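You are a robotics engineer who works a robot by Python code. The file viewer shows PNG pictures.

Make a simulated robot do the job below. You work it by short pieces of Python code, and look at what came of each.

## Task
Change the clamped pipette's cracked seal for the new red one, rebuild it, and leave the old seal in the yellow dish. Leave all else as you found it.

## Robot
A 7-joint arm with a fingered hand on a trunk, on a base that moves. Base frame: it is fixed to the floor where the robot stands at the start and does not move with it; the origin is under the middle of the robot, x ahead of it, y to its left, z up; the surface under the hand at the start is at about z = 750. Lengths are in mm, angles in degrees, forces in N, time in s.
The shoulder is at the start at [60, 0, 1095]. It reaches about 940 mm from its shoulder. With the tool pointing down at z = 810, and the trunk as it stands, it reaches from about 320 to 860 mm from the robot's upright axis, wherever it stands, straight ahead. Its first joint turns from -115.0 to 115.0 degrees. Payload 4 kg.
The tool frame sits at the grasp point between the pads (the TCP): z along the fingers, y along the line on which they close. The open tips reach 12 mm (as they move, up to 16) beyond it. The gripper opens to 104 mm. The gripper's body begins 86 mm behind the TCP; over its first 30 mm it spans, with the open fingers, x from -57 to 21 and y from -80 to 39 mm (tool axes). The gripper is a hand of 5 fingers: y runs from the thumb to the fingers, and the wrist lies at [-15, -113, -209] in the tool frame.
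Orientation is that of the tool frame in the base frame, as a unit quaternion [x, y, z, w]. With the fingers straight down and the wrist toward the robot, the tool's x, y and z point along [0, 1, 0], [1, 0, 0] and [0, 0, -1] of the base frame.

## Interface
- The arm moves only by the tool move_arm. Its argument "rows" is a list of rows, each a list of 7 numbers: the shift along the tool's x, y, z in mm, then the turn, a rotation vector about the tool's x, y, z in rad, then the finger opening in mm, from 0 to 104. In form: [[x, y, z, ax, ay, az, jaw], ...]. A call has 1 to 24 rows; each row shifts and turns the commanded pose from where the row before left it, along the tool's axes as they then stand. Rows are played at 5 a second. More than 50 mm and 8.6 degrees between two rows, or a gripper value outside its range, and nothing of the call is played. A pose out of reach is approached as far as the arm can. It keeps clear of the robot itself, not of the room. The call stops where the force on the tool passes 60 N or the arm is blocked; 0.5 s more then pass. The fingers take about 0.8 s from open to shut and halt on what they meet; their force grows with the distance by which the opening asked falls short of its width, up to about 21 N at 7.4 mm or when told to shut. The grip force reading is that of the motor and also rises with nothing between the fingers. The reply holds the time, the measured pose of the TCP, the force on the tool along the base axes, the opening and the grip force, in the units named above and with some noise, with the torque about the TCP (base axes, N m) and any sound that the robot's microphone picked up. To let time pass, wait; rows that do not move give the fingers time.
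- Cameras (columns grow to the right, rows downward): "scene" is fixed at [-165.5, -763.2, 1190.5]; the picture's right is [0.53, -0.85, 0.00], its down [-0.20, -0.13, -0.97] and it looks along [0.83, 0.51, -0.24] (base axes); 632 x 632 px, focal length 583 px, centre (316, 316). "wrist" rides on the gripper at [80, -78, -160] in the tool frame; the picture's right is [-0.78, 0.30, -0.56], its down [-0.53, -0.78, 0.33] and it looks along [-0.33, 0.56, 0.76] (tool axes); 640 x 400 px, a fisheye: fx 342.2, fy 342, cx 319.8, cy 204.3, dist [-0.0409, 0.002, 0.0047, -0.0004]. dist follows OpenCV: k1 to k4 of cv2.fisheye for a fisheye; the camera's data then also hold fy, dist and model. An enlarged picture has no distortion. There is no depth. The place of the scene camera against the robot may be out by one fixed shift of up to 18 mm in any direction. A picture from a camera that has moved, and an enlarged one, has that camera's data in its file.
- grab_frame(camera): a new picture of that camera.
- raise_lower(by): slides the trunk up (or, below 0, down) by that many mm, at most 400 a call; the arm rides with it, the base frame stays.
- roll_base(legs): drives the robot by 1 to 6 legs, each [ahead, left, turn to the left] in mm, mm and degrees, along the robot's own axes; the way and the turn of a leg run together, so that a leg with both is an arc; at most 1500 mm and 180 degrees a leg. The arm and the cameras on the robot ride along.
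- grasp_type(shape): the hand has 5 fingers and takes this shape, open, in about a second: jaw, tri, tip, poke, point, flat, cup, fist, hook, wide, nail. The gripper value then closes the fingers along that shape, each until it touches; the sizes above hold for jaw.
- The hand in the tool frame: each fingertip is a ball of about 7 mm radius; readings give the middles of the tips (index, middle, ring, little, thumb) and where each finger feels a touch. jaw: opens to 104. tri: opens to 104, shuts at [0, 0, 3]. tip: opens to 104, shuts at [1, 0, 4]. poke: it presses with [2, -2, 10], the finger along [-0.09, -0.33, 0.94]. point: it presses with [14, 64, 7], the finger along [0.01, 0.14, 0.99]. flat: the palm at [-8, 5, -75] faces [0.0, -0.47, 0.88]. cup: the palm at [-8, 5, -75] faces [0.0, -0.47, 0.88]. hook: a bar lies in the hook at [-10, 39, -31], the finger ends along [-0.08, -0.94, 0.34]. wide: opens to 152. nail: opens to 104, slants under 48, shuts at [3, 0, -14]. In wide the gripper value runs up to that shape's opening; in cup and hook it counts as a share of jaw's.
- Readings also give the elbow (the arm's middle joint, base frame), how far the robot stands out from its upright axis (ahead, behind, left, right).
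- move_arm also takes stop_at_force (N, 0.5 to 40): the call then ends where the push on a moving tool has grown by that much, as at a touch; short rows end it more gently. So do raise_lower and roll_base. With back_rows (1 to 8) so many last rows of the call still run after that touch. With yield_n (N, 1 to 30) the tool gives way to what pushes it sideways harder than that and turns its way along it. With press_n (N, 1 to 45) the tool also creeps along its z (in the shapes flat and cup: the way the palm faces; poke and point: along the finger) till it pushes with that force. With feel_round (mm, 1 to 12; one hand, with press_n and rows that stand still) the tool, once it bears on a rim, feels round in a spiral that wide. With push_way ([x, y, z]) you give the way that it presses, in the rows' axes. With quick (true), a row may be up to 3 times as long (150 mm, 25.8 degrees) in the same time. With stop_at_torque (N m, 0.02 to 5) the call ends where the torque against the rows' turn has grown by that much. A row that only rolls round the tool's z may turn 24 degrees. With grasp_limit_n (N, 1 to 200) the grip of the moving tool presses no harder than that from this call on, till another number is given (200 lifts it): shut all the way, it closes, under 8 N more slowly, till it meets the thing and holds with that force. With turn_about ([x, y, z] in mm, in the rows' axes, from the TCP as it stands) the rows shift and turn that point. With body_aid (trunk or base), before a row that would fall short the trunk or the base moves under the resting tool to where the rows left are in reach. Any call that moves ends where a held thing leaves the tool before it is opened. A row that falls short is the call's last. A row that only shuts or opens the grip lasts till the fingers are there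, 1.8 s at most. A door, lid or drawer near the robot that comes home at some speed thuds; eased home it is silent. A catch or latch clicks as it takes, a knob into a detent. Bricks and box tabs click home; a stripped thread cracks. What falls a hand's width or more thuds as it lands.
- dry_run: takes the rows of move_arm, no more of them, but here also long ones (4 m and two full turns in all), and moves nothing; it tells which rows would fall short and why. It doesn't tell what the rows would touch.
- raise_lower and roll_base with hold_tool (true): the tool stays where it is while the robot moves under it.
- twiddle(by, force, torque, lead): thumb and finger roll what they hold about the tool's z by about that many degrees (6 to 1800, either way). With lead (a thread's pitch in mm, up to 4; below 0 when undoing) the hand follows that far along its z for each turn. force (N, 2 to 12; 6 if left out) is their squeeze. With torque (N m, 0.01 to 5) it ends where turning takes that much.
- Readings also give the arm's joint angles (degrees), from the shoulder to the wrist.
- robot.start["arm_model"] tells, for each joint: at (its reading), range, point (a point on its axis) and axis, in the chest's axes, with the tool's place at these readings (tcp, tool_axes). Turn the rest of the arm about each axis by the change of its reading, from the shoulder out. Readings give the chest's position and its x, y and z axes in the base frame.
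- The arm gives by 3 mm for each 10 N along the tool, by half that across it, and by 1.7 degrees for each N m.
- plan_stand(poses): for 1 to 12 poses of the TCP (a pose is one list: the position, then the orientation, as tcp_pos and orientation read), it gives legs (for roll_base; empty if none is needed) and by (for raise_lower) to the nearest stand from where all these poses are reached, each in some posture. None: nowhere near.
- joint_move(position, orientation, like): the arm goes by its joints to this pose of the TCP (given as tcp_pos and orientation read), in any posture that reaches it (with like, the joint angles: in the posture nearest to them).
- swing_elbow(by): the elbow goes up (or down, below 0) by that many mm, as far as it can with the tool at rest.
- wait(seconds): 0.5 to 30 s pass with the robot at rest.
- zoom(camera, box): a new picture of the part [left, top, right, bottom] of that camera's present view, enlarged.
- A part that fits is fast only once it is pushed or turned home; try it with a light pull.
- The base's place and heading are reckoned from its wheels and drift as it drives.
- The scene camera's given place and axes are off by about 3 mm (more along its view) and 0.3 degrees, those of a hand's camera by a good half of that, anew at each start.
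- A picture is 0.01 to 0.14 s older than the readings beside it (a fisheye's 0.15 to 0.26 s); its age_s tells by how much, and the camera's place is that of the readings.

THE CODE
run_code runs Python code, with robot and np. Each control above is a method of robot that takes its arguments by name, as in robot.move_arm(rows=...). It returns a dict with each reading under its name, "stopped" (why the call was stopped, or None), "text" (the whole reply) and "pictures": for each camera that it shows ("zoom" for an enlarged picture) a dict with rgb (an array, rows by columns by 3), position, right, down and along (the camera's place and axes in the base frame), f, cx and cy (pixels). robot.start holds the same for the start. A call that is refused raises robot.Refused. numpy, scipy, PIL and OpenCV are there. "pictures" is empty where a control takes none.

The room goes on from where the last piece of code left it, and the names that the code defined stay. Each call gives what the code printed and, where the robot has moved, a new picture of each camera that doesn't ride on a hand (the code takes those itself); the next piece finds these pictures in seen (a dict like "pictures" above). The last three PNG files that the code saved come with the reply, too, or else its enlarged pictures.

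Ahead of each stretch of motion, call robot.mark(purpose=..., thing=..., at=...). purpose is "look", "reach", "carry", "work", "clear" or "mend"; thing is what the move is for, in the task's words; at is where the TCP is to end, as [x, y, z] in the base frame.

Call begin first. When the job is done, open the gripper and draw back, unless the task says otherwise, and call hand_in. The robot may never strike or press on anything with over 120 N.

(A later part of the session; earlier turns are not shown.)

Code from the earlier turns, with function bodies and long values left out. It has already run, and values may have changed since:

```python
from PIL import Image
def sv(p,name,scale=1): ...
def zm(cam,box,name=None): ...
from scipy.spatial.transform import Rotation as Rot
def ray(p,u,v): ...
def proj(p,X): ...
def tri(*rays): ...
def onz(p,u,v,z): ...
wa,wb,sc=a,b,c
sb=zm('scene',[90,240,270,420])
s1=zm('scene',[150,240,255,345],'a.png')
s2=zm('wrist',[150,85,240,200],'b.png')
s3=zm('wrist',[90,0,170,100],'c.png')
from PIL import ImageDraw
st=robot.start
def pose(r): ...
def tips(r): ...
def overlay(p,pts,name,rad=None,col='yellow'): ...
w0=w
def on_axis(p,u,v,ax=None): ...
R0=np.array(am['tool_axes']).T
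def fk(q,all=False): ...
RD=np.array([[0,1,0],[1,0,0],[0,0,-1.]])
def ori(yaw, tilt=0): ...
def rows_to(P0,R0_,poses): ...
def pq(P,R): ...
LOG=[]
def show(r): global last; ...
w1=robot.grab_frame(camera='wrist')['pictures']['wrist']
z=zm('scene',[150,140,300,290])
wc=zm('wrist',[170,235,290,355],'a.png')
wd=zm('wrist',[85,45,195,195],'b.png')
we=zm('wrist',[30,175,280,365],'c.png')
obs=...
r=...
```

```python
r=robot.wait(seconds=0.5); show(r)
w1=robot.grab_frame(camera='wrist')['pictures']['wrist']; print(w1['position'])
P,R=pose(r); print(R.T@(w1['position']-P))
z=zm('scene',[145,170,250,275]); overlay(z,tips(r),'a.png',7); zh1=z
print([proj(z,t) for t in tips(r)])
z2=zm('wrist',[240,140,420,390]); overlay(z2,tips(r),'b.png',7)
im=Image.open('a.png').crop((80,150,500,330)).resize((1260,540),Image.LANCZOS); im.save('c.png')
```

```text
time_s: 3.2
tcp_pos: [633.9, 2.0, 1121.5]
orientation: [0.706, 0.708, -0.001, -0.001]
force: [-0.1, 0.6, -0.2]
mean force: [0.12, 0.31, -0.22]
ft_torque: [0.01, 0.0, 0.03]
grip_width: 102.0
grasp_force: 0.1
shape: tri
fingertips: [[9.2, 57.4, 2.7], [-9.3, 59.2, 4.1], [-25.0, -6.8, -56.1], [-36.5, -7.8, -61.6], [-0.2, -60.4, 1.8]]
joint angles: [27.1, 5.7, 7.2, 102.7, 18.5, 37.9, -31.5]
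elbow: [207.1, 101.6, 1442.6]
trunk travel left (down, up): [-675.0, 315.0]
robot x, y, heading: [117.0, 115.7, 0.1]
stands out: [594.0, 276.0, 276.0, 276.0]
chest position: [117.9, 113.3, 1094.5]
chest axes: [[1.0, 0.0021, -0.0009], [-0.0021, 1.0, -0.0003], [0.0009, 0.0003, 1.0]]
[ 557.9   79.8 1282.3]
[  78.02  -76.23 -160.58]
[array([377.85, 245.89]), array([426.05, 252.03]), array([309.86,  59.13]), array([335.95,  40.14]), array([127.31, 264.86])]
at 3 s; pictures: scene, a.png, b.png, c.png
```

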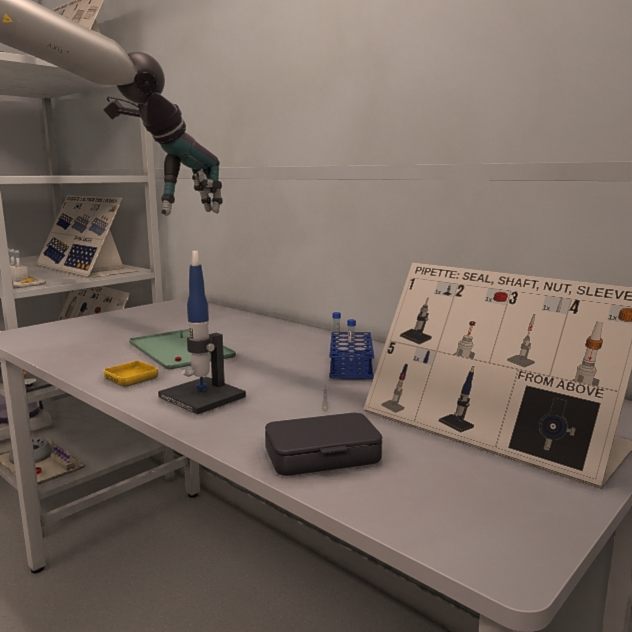

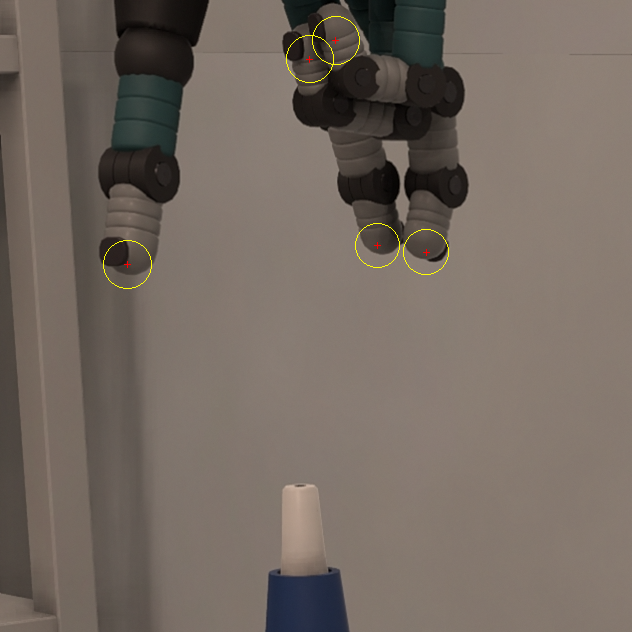

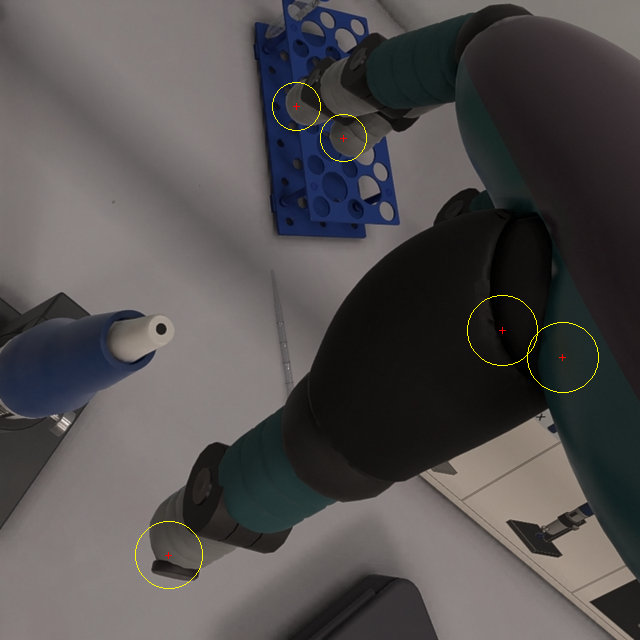

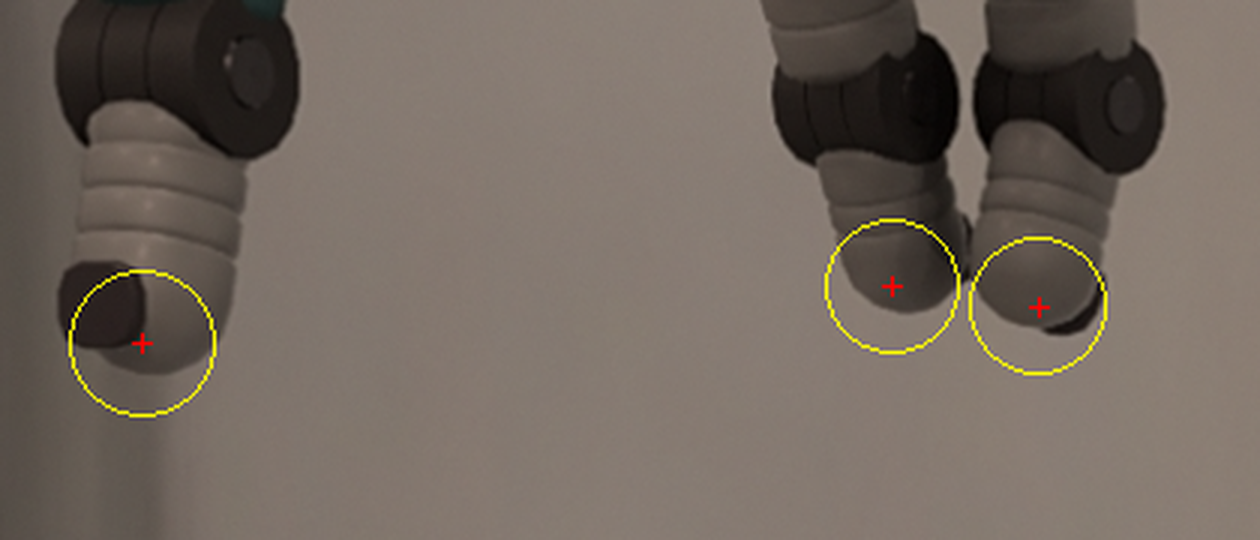

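```python
P_,R_=pose(st)
def camR(p):
    M=np.array([p['right'],p['down'],p['along']],float).T
    u,_,vt=np.linalg.svd(M); return u@vt
R_st=Rot.from_matrix(np.array(st['chest axes']).T@R0).as_matrix()
MT=R_st.T@camR(w0); MP=np.array([80.,-78,-160])
def hand(p=None):
    p=p or robot.grab_frame(camera='wrist')['pictures']['wrist']
    Rt=camR(p)@MT.T; return np.array(p['position'])-Rt@MP,Rt
def err(Ra,Rb): return np.degrees(Rot.from_matrix(Ra@Rb.T).as_rotvec())
CP,CR=hand(w1); CJ=104.
print(CP,err(CR,RD),err(pose(last)[1],RD))
from scipy.interpolate import PchipInterpolator
from scipy.spatial.transform import Slerp
def path(wps,v=30.,w=6.,ease=True):
    """wps: list of (P,R,jaw); smooth rows through them; v mm/row, w deg/row at peak"""
    Ps=[CP]+[np.array(p,float) for p,_,_ in wps]; Rs=[CR]+[r for _,r,_ in wps]; Js=[CJ]+[j for _,_,j in wps]
    d=[max(np.linalg.norm(Ps[i+1]-Ps[i])/v,np.linalg.norm(err(Rs[i+1],Rs[i]))/w,1e-3) for i in range(len(wps))]
    s=np.r_[0,np.cumsum(d)]; L=s[-1]
    fP=PchipInterpolator(s,np.array(Ps)); fR=Slerp(s,Rot.from_matrix(np.array(Rs)))
    n=int(np.ceil(L))+(2 if ease and L>1.5 else 0)
    wt=np.ones(n)
    if ease and n>=4: wt[0]=wt[-1]=0.35; wt[1]=wt[-2]=0.75
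    ss=np.minimum(np.cumsum(wt)/wt.sum()*L,L)
    return [(fP(x),fR(x).as_matrix(),float(np.interp(x,s,Js))) for x in ss]
def brief(r):
    global last
    last=r; LOG.append(r)
    skip=('elbow','trunk travel','robot x','stands out','chest','shape')
    print(' | '.join(l for l in r['text'].split('\n') if not l.startswith(skip)))
def play(poses,**kw):
    global CP,CR,CJ,wl
    for i in range(0,len(poses),24):
        ch=poses[i:i+24]
        r=robot.move_arm(rows=rows_to(CP,CR,ch),**kw); brief(r)
        wl=robot.grab_frame(camera='wrist')['pictures']['wrist']; hp,hr=hand(wl)
        if r['stopped'] or 'press_n' in kw or 'yield_n' in kw:
            CP,CR=hp,hr; CJ=ch[-1][2]; print('  STOPPED:',r['stopped'],' resync',CP)
            if r['stopped']: return r
        else: CP,CR,CJ=np.array(ch[-1][0],float),ch[-1][1],ch[-1][2]
    print('  cmd',CP,'hand-cmd',hp-CP,'rot',err(hr,CR),'tcp-hand',np.array(r['tcp_pos'])-hp)
    return r
def go(wps,v=30.,w=6.,**kw): return play(path(wps,v,w),**kw)
AXW=np.array([640.5,-1.8])
robot.mark(purpose='reach',thing='sleeve',at=[640,-2,983])
r=go([([639.6,-1.8,1070],ori(0),75),([639.6,-1.8,983],ori(0),50)],v=28,stop_at_force=None) if False else go([([639.6,-1.8,1070],ori(0),75),([639.6,-1.8,983],ori(0),50)],v=28)
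z=zm('scene',[145,215,250,320],'a.png')
z2=zm('wrist',[220,150,400,350],'b.png')
```

```text
[ 635.86   -0.23 1122.3 ] [-0.04  0.04  0.06] [0.   0.16 0.16]
time_s: 6.0 | tcp_pos: [639.0, -2.8, 982.6] | orientation: [0.706, 0.708, -0.001, -0.001] | force: [-0.6, 0.5, 0.0] | ft_torque: [0.0, -0.03, 0.03] | grip_width: 49.4 | grasp_force: 0.1 | fingertips: [[9.1, 32.4, 4.2], [-8.1, 33.0, 4.8], [-24.6, -6.6, -55.1], [-36.5, -7.8, -61.6], [0.8, -34.0, 2.6]] | joint angles: [32.8, 18.8, 14.1, 113.7, 31.2, 15.3, -48.7] | joints allow a turn about the tool's z of: [210.0, -190.0]
  cmd [639.6  -1.8 983. ] hand-cmd [-0.88  0.28  0.57] rot [0.05 0.12 0.18] tcp-hand [ 0.28 -1.28 -0.97]
at 6 s; pictures: scene, a.png, b.png
```

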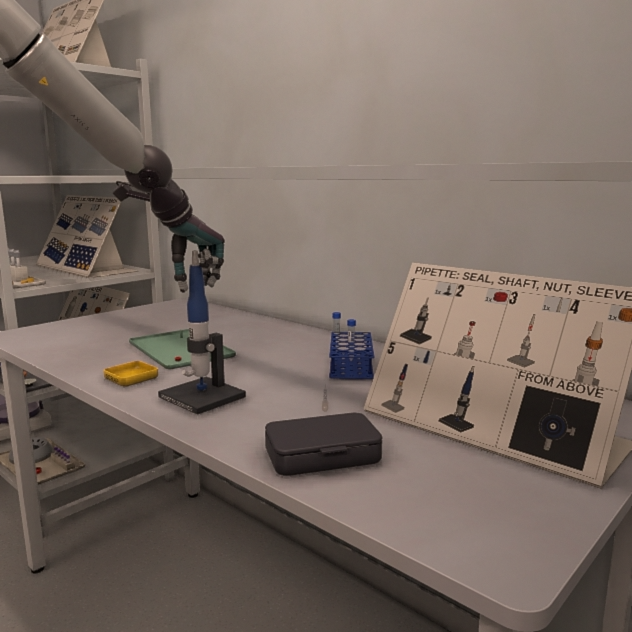

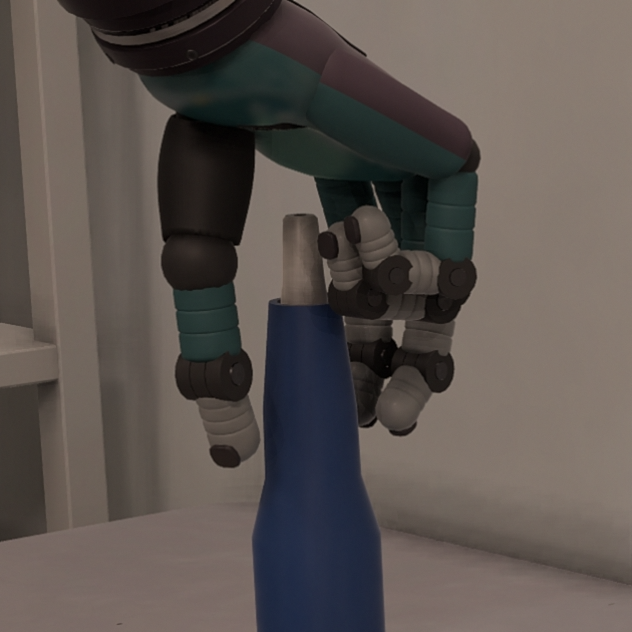

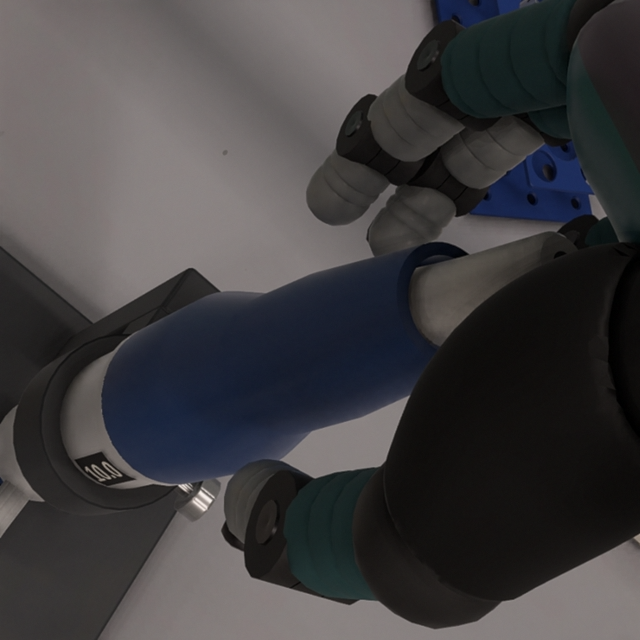

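```python
def circ(C,r,n=48,ax=(0,0,1)):
    ax=np.array(ax,float);ax/=np.linalg.norm(ax);a=np.cross(ax,[1,0,0]);a/=np.linalg.norm(a);b=np.cross(ax,a)
    return [np.array(C)+r*(np.cos(t)*a+np.sin(t)*b) for t in np.linspace(0,2*np.pi,n)]
def ov(p,curves=(),balls=(),name='a.png',crop=None,scale=1):
    im=Image.fromarray(np.asarray(p['rgb']).astype('uint8'))
    x0,y0=0,0
    if crop: im=im.crop(crop); x0,y0=crop[:2]
    im=im.resize((int(im.width*scale),int(im.height*scale)),Image.LANCZOS); d=ImageDraw.Draw(im)
    f=lambda X:tuple((proj(p,X)-[x0,y0])*scale)
    for c in curves:
        for X in c:
            u,v=f(X); d.ellipse([u-.8,v-.8,u+.8,v+.8],fill='yellow')
    for X,rad in balls:
        for Y in circ(X,rad,30,np.array(X)-p['position']):
            u,v=f(Y); d.ellipse([u-.8,v-.8,u+.8,v+.8],fill='cyan')
    im.save(name)
def tipsW(r,H=None):
    P,R=H or hand(); return [P+R@np.array(t) for t in r['fingertips']]
dz=-3.3
cs=[circ([*AXW,z_+dz],r_) for z_,r_ in ((914.7,19.9),(1022.5,10.9),(1048,5.4),(967,14.9))]
ov(z2,cs,[(t,7) for t in tipsW(last)],'a.png',scale=1.5)
ov(z,cs,[(t,7) for t in tipsW(last)],'b.png',crop=(150,180,500,530),scale=2.7)
print(hand()[0])
```

```text
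[638.72  -1.52 983.57]
at 6 s; pictures: a.png, b.png
```

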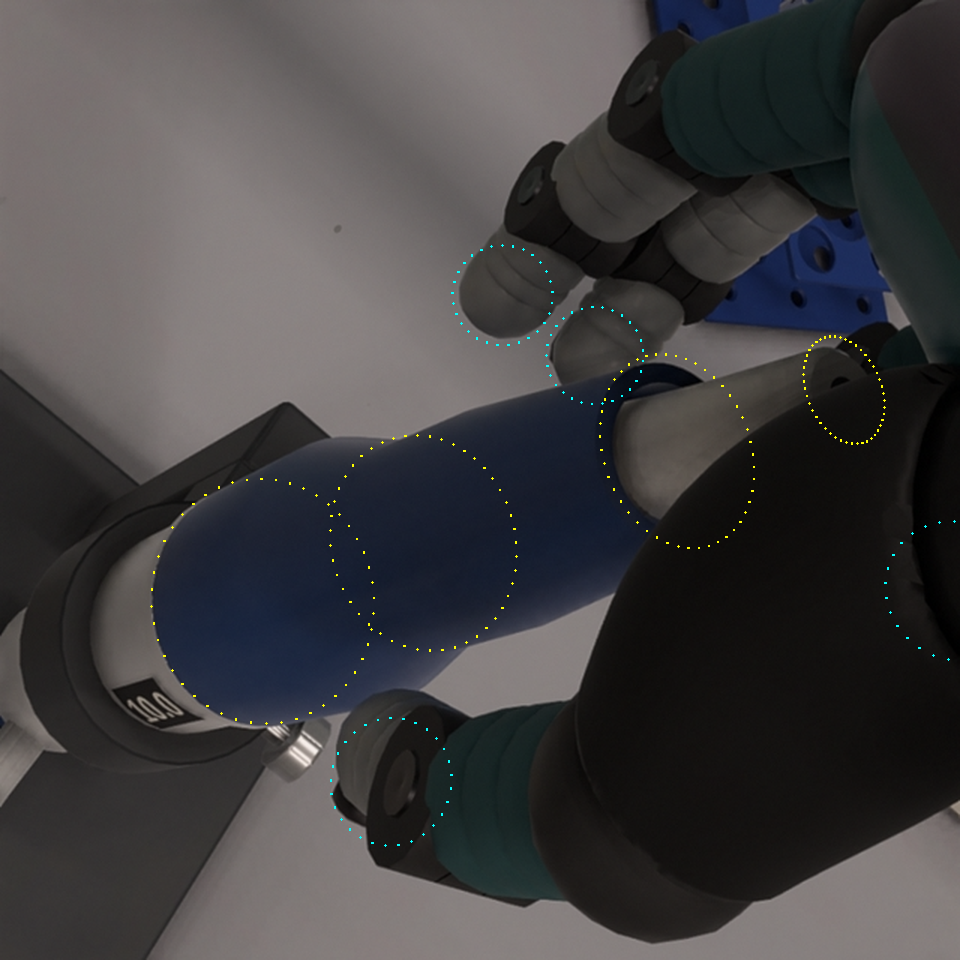

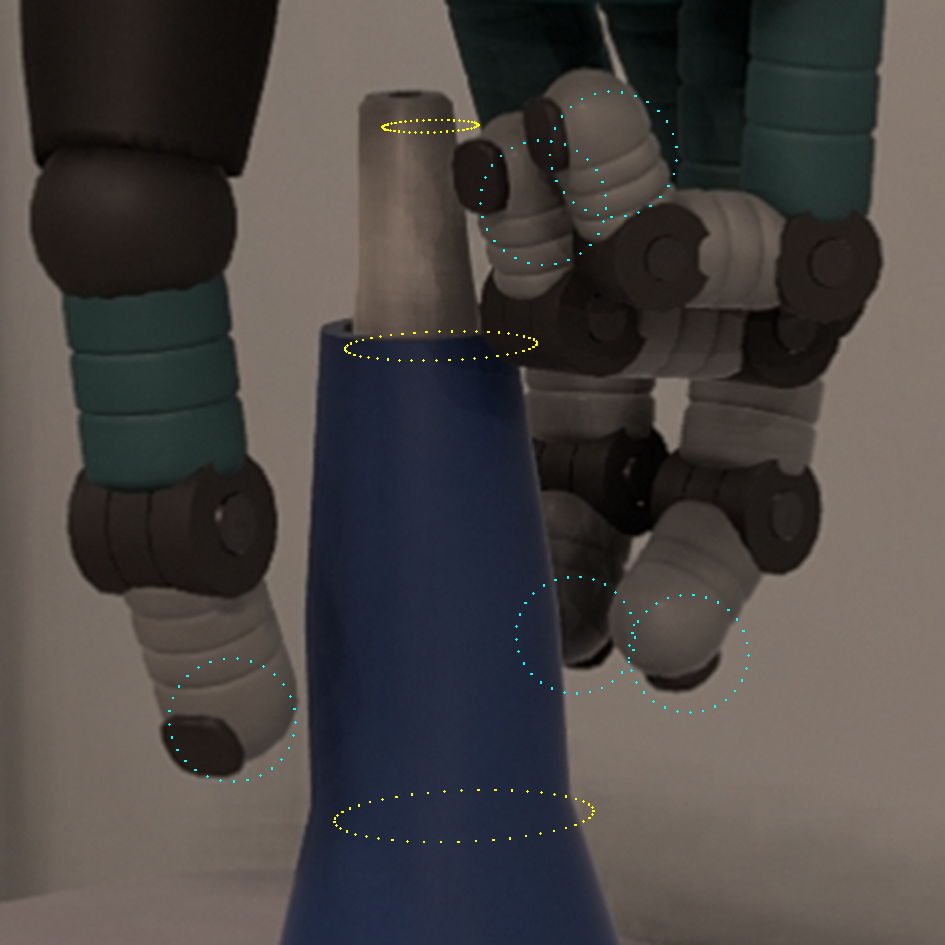

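```python
robot.mark(purpose='work',thing='sleeve',at=[640,-2,997])
r=play([(CP,CR,18.)])
G_sleeve=CP.copy()
p_before=zm('scene',[145,290,255,400])
r=play([(CP+[0,0,k],CR,18.) for k in (2,4,6,8,11,14)],stop_at_force=18)
z=zm('scene',[145,215,250,320],'a.png')
z=zm('scene',[145,290,255,400],'b.png'); sv(p_before,'c.png')
```

```text
time_s: 7.4 | tcp_pos: [636.3, -0.1, 983.0] | orientation: [0.706, 0.708, -0.001, 0.0] | force: [-1.5, -0.5, -0.1] | mean force: [-0.85, -0.23, -0.02] | ft_torque: [0.02, -0.06, 0.05] | grip_width: 21.8 | grasp_force: 14.4 | fingertips: [[9.3, 16.3, 3.7], [-8.5, 17.6, 2.8], [-24.6, -6.6, -62.1], [-36.6, -6.6, -67.5], [0.1, -19.0, 3.0]] | touch: [[6.0, 13.9, 3.6], [-7.4, 12.8, 3.9], -, -, [1.2, -14.6, 3.7]] | joint angles: [32.8, 18.7, 14.1, 113.8, 31.3, 15.3, -48.7] | joints allow a turn about the tool's z of: [210.0, -190.0]
  cmd [639.6  -1.8 983. ] hand-cmd [-1.29  1.32  0.74] rot [0.01 0.03 0.22] tcp-hand [-2.01  0.38 -0.74]
time_s: 9.2 | tcp_pos: [638.2, -1.3, 998.4] | orientation: [0.707, 0.707, -0.001, 0.0] | force: [-1.7, 0.4, -0.2] | ft_torque: [-0.04, 0.01, 0.03] | grip_width: 23.3 | grasp_force: 15.7 | fingertips: [[8.3, 16.8, 2.8], [-8.5, 17.6, 2.8], [-24.4, -2.9, -65.9], [-37.7, -5.5, -69.7], [1.2, -18.5, 2.7]] | touch: [[6.3, 12.9, 3.4], [-6.3, 13.6, 2.8], -, -, [1.3, -13.0, 2.9]] | joint angles: [31.3, 16.9, 12.3, 112.9, 29.5, 17.8, -46.2] | joints allow a turn about the tool's z of: [10.0, -190.0] | heard: pop
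  cmd [639.6  -1.8 997. ] hand-cmd [-1.91  1.09  0.95] rot [0.09 0.09 0.09] tcp-hand [ 0.51 -0.59  0.45]
at 9 s; pictures: scene, a.png, b.png, c.png
```

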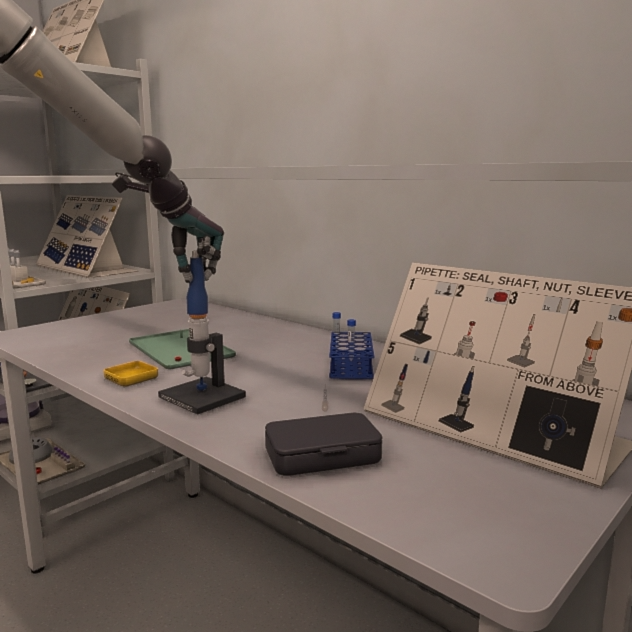

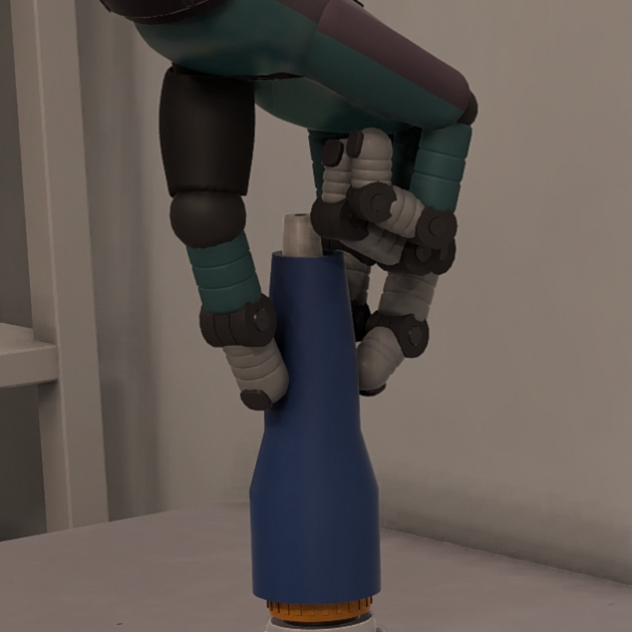

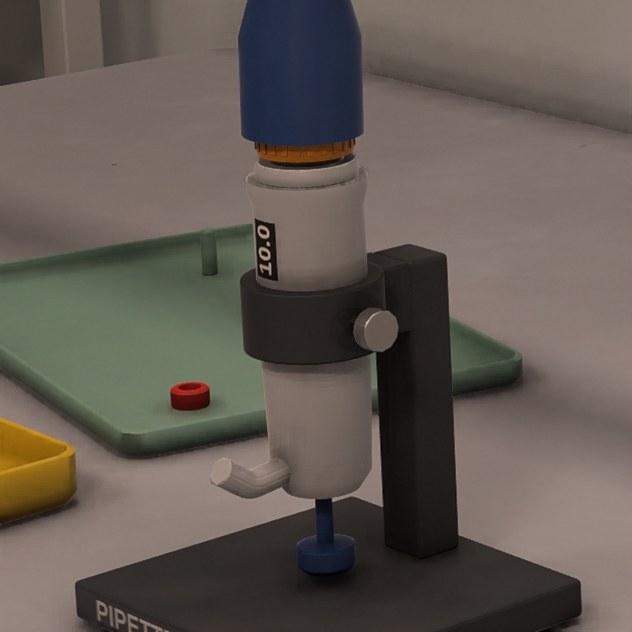

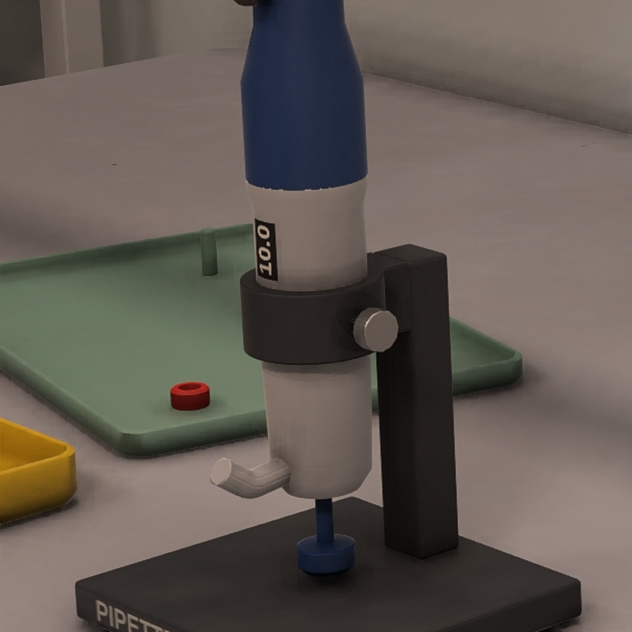

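```python
SL=np.array([848.,358.])
robot.mark(purpose='carry',thing='sleeve',at=[848,358,829])
x,y=CP[:2]
r=go([([x,y,1060],CR,18),([x,y,1128],CR,18),([x+22,y+38,1140],CR,18),([760,205,1070],CR,18),([840,345,930],CR,18),([*SL,880],CR,18),([*SL,843],CR,18)],v=36)
z=zm('scene',[110,270,230,390],'a.png')
zb=zm('scene',[150,240,255,345],'b.png')
z2=zm('wrist',[100,20,400,320],'c.png')
```

```text
time_s: 14.8 | tcp_pos: [843.6, 359.0, 843.6] | orientation: [0.707, 0.707, -0.001, 0.0] | force: [0.4, 0.0, -0.1] | ft_torque: [0.01, -0.01, -0.01] | grip_width: 22.5 | grasp_force: 12.5 | fingertips: [[8.1, 17.3, 4.0], [-8.0, 17.7, 3.5], [-24.4, -2.9, -65.9], [-37.7, -5.5, -69.7], [0.2, -19.0, 2.3]] | touch: [[6.7, 12.3, 4.1], [-5.2, 14.0, 2.9], -, -, [1.0, -14.4, 2.6]] | joint angles: [-26.3, 63.0, -7.5, 62.1, -21.5, 22.5, 42.4] | joints allow a turn about the tool's z of: [60.0, -90.0]
  cmd [848. 358. 843.] hand-cmd [-2.19  0.9   1.31] rot [-0.03  0.09  0.2 ] tcp-hand [-2.21  0.1  -0.71]
at 15 s; pictures: scene, a.png, b.png, c.png
```

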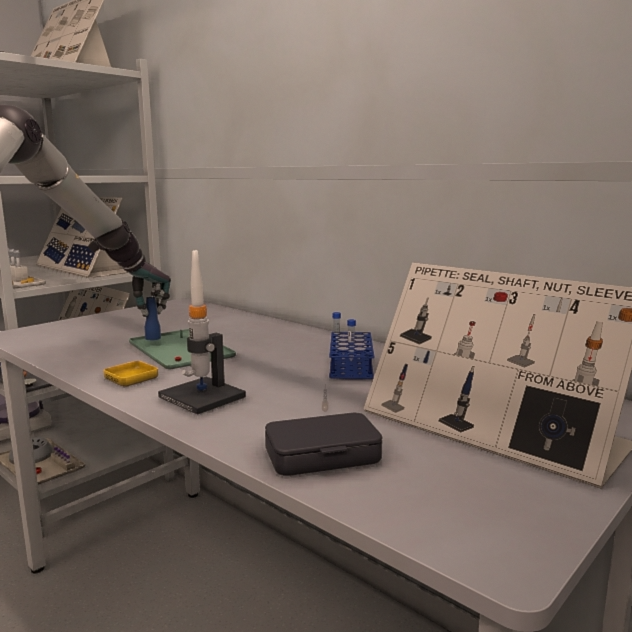

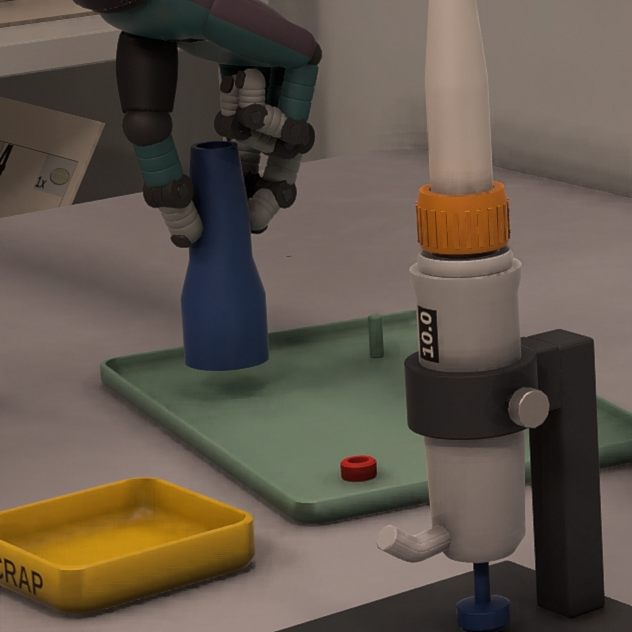

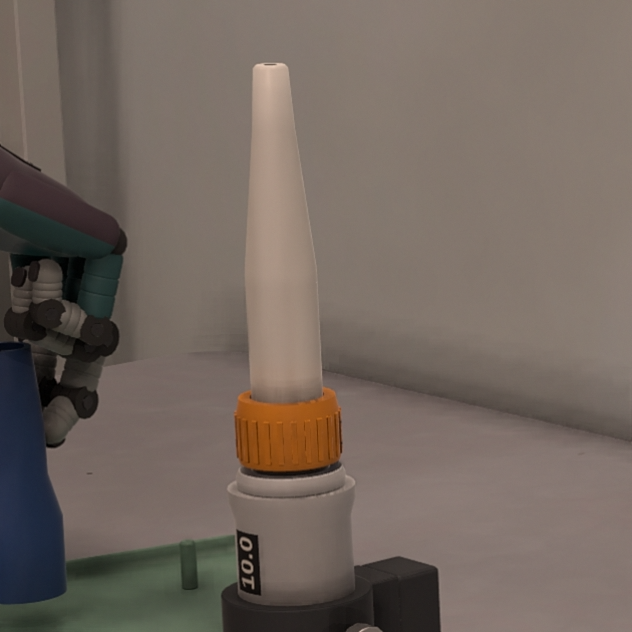

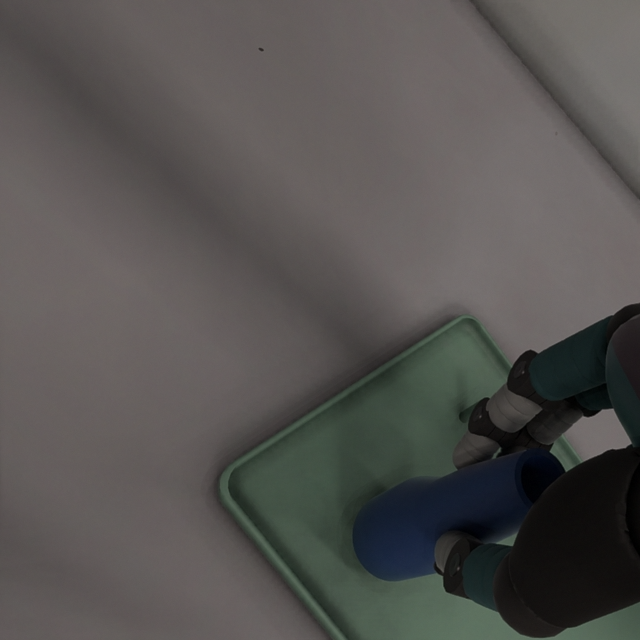

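```python
def fkW(r):
    p,Rf=fk(np.radians(r['joint angles'])); C=np.array(r['chest axes']).T
    return C@p+r['chest position']
def play(poses,keep_xy=True,**kw):
    global CP,CR,CJ,wl
    for i in range(0,len(poses),24):
        ch=poses[i:i+24]
        r=robot.move_arm(rows=rows_to(CP,CR,ch),**kw); brief(r)
        wl=robot.grab_frame(camera='wrist')['pictures']['wrist']; hp,hr=hand(wl)
        if r['stopped'] or 'press_n' in kw or 'yield_n' in kw:
            print('  STOPPED:',r['stopped'],' hand',hp,'fk',fkW(r),'rot vs last row',err(hr,ch[-1][1]))
            if keep_xy: CP=np.array([ch[-1][0][0],ch[-1][0][1],hp[2]-1.0]); CR=ch[-1][1]
            else: CP,CR=hp,hr
            CJ=ch[-1][2]
            if r['stopped']: return r
        else: CP,CR,CJ=np.array(ch[-1][0],float),ch[-1][1],ch[-1][2]
    print('  cmd',CP,'hand-cmd',hp-CP,'rot',err(hr,CR),'tcp-cmd',np.array(r['tcp_pos'])-CP,'fk-cmd',fkW(r)-CP)
    return r
r=play([(CP-[0,0,k],CR,18.) for k in (4,8,10.5,12.5,14,15.5,17,18.5,20,21.5,23)],stop_at_force=2.5)
z=zm('scene',[110,270,230,390],'a.png')
for l,r_ in [((252,68),(288,68)),((251,125),(296,125)),((245,272),(316,268)),((250,390),(322,388)),((239,397),(335,394)),((235,425),(341,422)),((237,462),(342,459)),((238,472),(345,469)),((227,488),(355,483))]:
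    print(on_axis(zb,*l),on_axis(zb,*r_))
```

```text
time_s: 17.3 | tcp_pos: [846.0, 360.2, 826.6] | orientation: [0.707, 0.707, -0.001, 0.0] | force: [0.0, -0.2, 1.5] | ft_torque: [0.02, 0.01, 0.0] | grip_width: 22.5 | grasp_force: 12.6 | fingertips: [[8.1, 17.3, 4.0], [-8.0, 17.7, 3.5], [-24.4, -2.9, -65.9], [-37.7, -5.5, -69.7], [0.2, -19.0, 2.3]] | touch: [[5.8, 13.3, 5.0], [-5.9, 14.3, 3.7], -, -, [1.0, -14.4, 3.0]] | joint angles: [-26.5, 65.0, -8.1, 61.2, -21.4, 21.4, 43.0] | joints allow a turn about the tool's z of: [60.0, -90.0] | stopped in row 10: the force on the tool changed by as much as was asked; the commanded pose now lies on the row's line, as far along as the tool got
  STOPPED: stopped in row 10: the force on the tool changed by as much as was asked; the commanded pose now lies on the row's line, as far along as the tool got  hand [846.53 359.18 827.52] fk [844.63 359.35 829.47] rot vs last row [-0.1   0.08  0.19]
[  -6.3  1048.31] [   4.57 1048.01]
[  -7.48 1030.67] [   6.16 1030.26]
[-11.62 984.63] [ 10.18 985.05]
[-11.98 946.89] [ 10.28 946.51]
[-15.48 944.81] [ 14.22 944.4 ]
[-17.16 935.85] [ 15.69 935.24]
[-17.16 923.84] [ 15.46 923.17]
[-17.02 920.57] [ 16.26 919.85]
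[-20.68 915.57] [ 19.18 915.13]
at 17 s; pictures: scene, a.png
```

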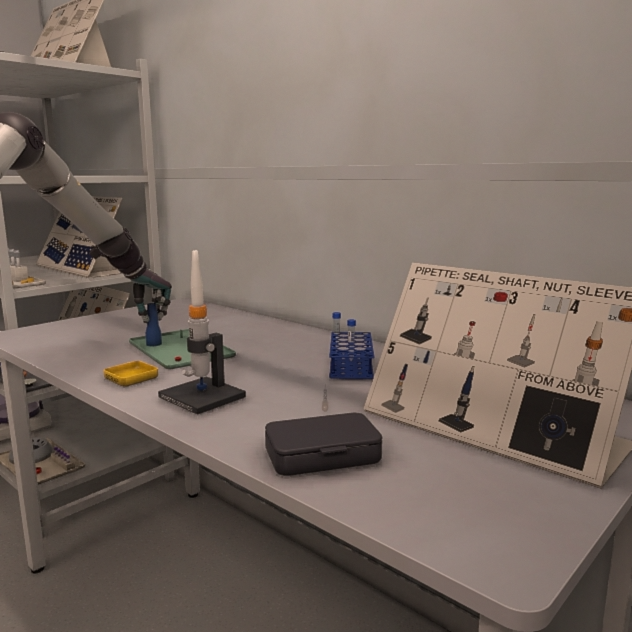

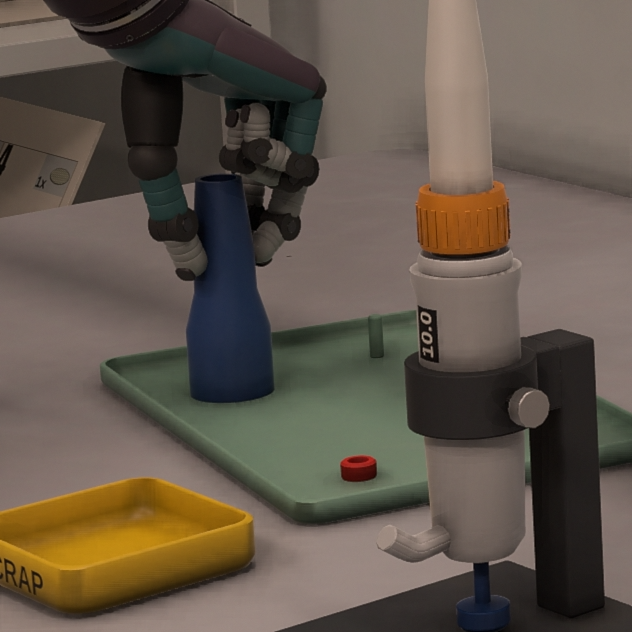

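```python
P_sleeve=CP.copy(); print(P_sleeve)
AXC=np.array([639.4,-1.9]); GP=np.array([0,0,3.3])
def at(C,yaw,tilt=28): 
    R=ori(yaw,tilt); return np.array(C,float)-R@GP,R
NC=np.array([*AXC,928.0])
Y0=-140
xd=ori(Y0)[:,0]
wps=[(CP+[0,0,30],ori(0),52),(CP+[0,0,75],ori(-5,2),58),([750,260,975],ori(-60,14),66),(NC-xd*110+[0,0,75],ori(-125,26),70),(NC-xd*45+[0,0,45],ori(Y0,28),66),(*at(NC,Y0),52)]
print(robot.dry_run(rows=rows_to(CP,CR,wps+[(*at(NC,y),52) for y in range(Y0+20,141,20)]))['text'])
```

```text
[848.   358.   826.52]
every row is in reach
fingertips at the last pose, as now bent (base frame): [[620.0, 4.0, 932.0], [628.0, 16.0, 925.0], [675.0, 38.0, 978.0], [685.0, 47.0, 976.0], [652.0, -13.0, 929.0]]
at 17 s; pictures: scene
```

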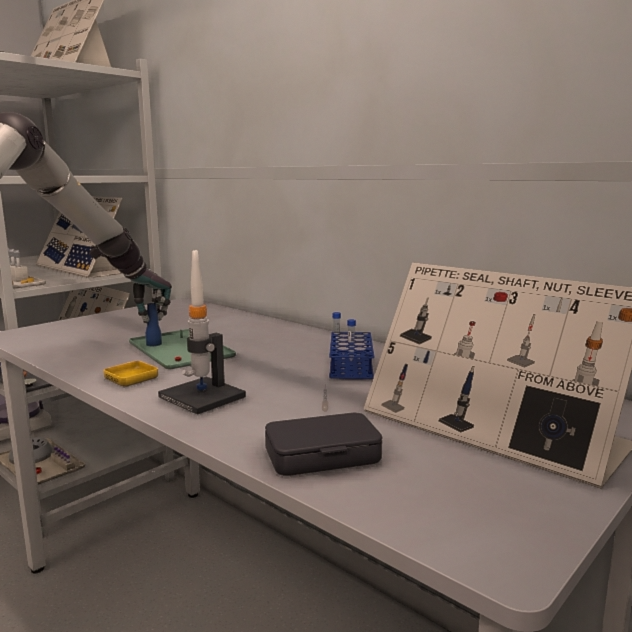

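```python
robot.mark(purpose='clear',thing='sleeve',at=[848,358,895])
r=play([(CP,CR,48.)]+path([(CP+[0,0,68],CR,56)],v=25)) if False else None
ps=[(CP.copy(),CR,48.)]; CJ=48.
ps+=path([(CP+[0,0,68],CR,56)],v=28)
r=play(ps)
z=zm('scene',[110,270,230,390],'a.png')
robot.mark(purpose='reach',thing='nut',at=list(map(float,at(NC,Y0)[0])))
wps=[([760,270,965],ori(-55,13),66),(NC-xd*115+[0,0,70],ori(-120,26),70),(NC-xd*45+[0,0,35],ori(Y0,28),66)]
ps=path(wps,v=32,w=7.5); print(len(ps))
r=play(ps)
z=zm('scene',[130,220,260,350],'b.png')
z2=zm('wrist',[170,100,430,360])
ov(z2,[circ([*AXC,z_+dz],r_) for z_,r_ in ((923,16.5),(944.5,14.9),(1048,5.4),(985,11),(915.3,19.9))],[(t,7) for t in tipsW(last)],'c.png',scale=1.5)
```

```text
time_s: 19.8 | tcp_pos: [845.6, 359.3, 895.2] | orientation: [0.707, 0.707, -0.001, 0.0] | force: [0.3, 0.2, 0.1] | ft_torque: [0.01, -0.02, -0.01] | grip_width: 55.0 | grasp_force: 0.2 | fingertips: [[9.2, 34.9, 3.9], [-9.8, 34.3, 2.5], [-25.5, -7.1, -55.4], [-35.5, -7.5, -61.8], [0.2, -35.7, 2.5]] | joint angles: [-25.4, 58.0, -5.8, 62.3, -20.5, 27.0, 39.3] | joints allow a turn about the tool's z of: [60.0, -90.0]
  cmd [848.   358.   894.52] hand-cmd [-2.15 -0.53  0.52] rot [-0.03  0.07  0.11] tcp-cmd [-2.4   1.3   0.68] fk-cmd [-4.53  1.67  1.09]
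22
time_s: 24.6 | tcp_pos: [608.9, 34.0, 962.8] | orientation: [0.88, -0.408, 0.219, 0.103] | force: [0.3, 0.2, 0.6] | ft_torque: [0.01, 0.02, -0.02] | grip_width: 66.0 | grasp_force: 0.1 | fingertips: [[9.1, 40.6, 4.4], [-8.8, 40.7, 4.7], [-25.5, -7.1, -55.4], [-35.4, -8.4, -61.0], [0.3, -40.9, 2.7]] | joint angles: [-51.8, 52.3, -61.1, 99.2, 0.8, 64.2, 146.7] | joints allow a turn about the tool's z of: [90.0, -350.0]
  cmd [610.47  32.57 963.  ] hand-cmd [-1.8   0.58  0.78] rot [-0.2   0.32  0.16] tcp-cmd [-1.57  1.43 -0.2 ] fk-cmd [-4.55  0.7   2.46]
at 25 s; pictures: scene, a.png, b.png, c.png
```

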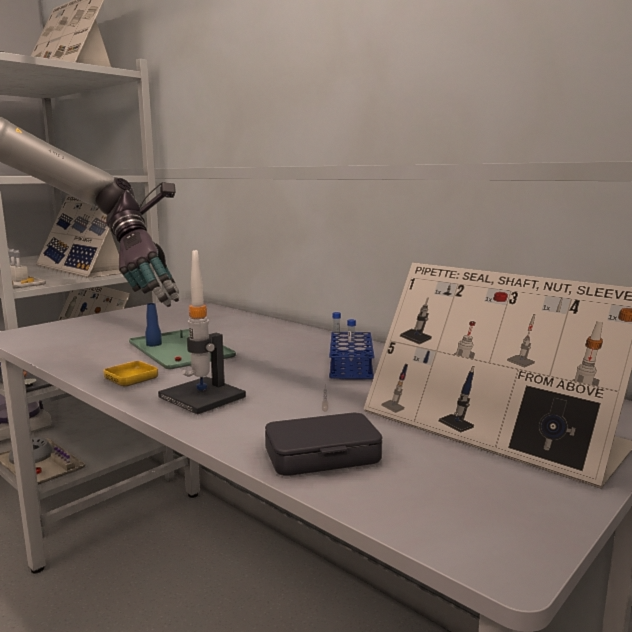

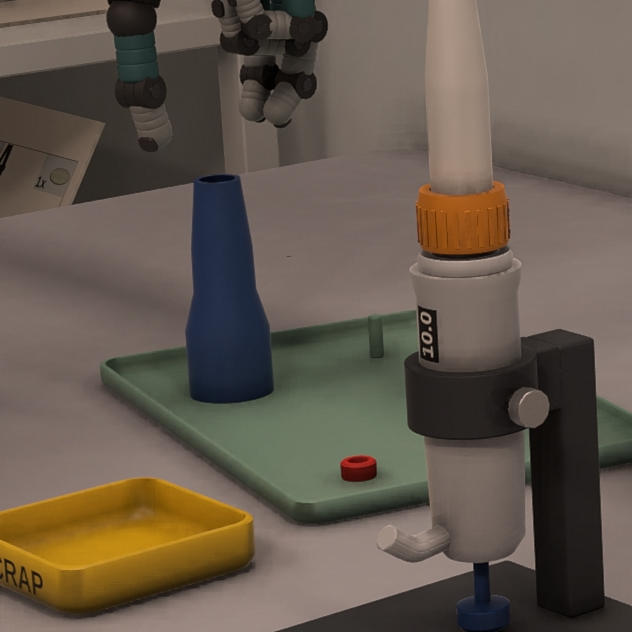

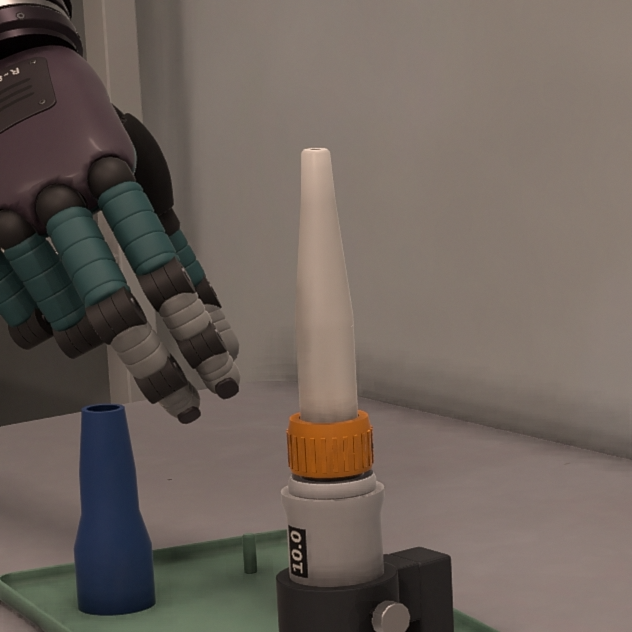

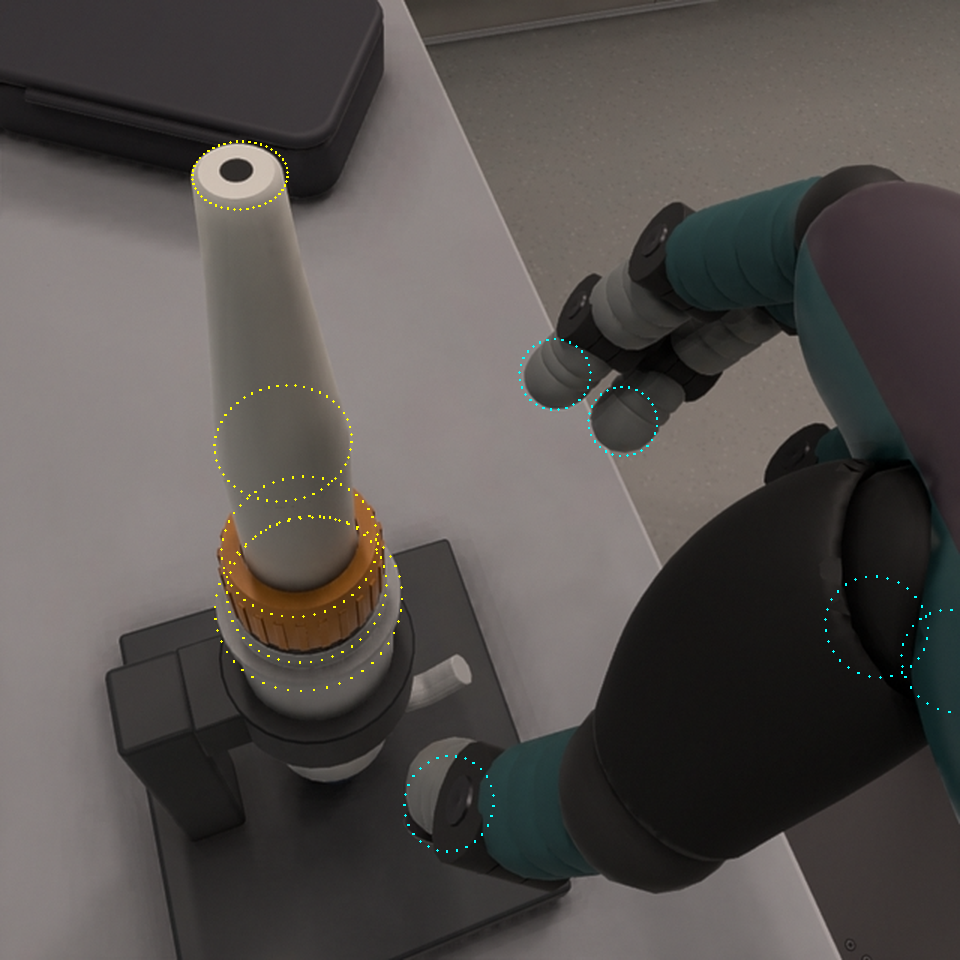

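```python
AXC=np.array([640.0,-2.2]); NC=np.array([*AXC,928.0])
r=go([(NC-xd*12+[0,0,13],ori(Y0,28),56),(*at(NC,Y0),48)],v=18)
zn0=zm('scene',[145,250,250,355],'a.png')
z2=zm('wrist',[220,140,420,340])
ov(z2,[circ([*AXC,z_+dz],r_) for z_,r_ in ((923,16.5),(944.5,14.9),(1048,5.4),(985,11),(915.3,19.9))],[(t,7) for t in tipsW(last)],'c.png',scale=1.5)
```

```text
time_s: 26.3 | tcp_pos: [635.8, -0.2, 930.6] | orientation: [0.881, -0.407, 0.219, 0.104] | force: [0.3, -0.3, -0.4] | ft_torque: [0.01, 0.01, 0.01] | grip_width: 48.4 | grasp_force: 0.0 | fingertips: [[9.3, 30.9, 3.8], [-9.1, 31.3, 3.8], [-25.5, -7.1, -55.4], [-36.6, -8.3, -62.3], [-0.2, -32.5, 3.3]] | joint angles: [-43.6, 57.8, -57.8, 94.4, 2.8, 60.3, 144.6] | joints allow a turn about the tool's z of: [90.0, -340.0]
  cmd [639.    -1.01 930.91] hand-cmd [-0.78  0.93  0.07] rot [-0.17  0.15  0.29] tcp-cmd [-3.2   0.81 -0.31] fk-cmd [-3.66  1.34  1.58]
at 26 s; pictures: scene, a.png, c.png
```

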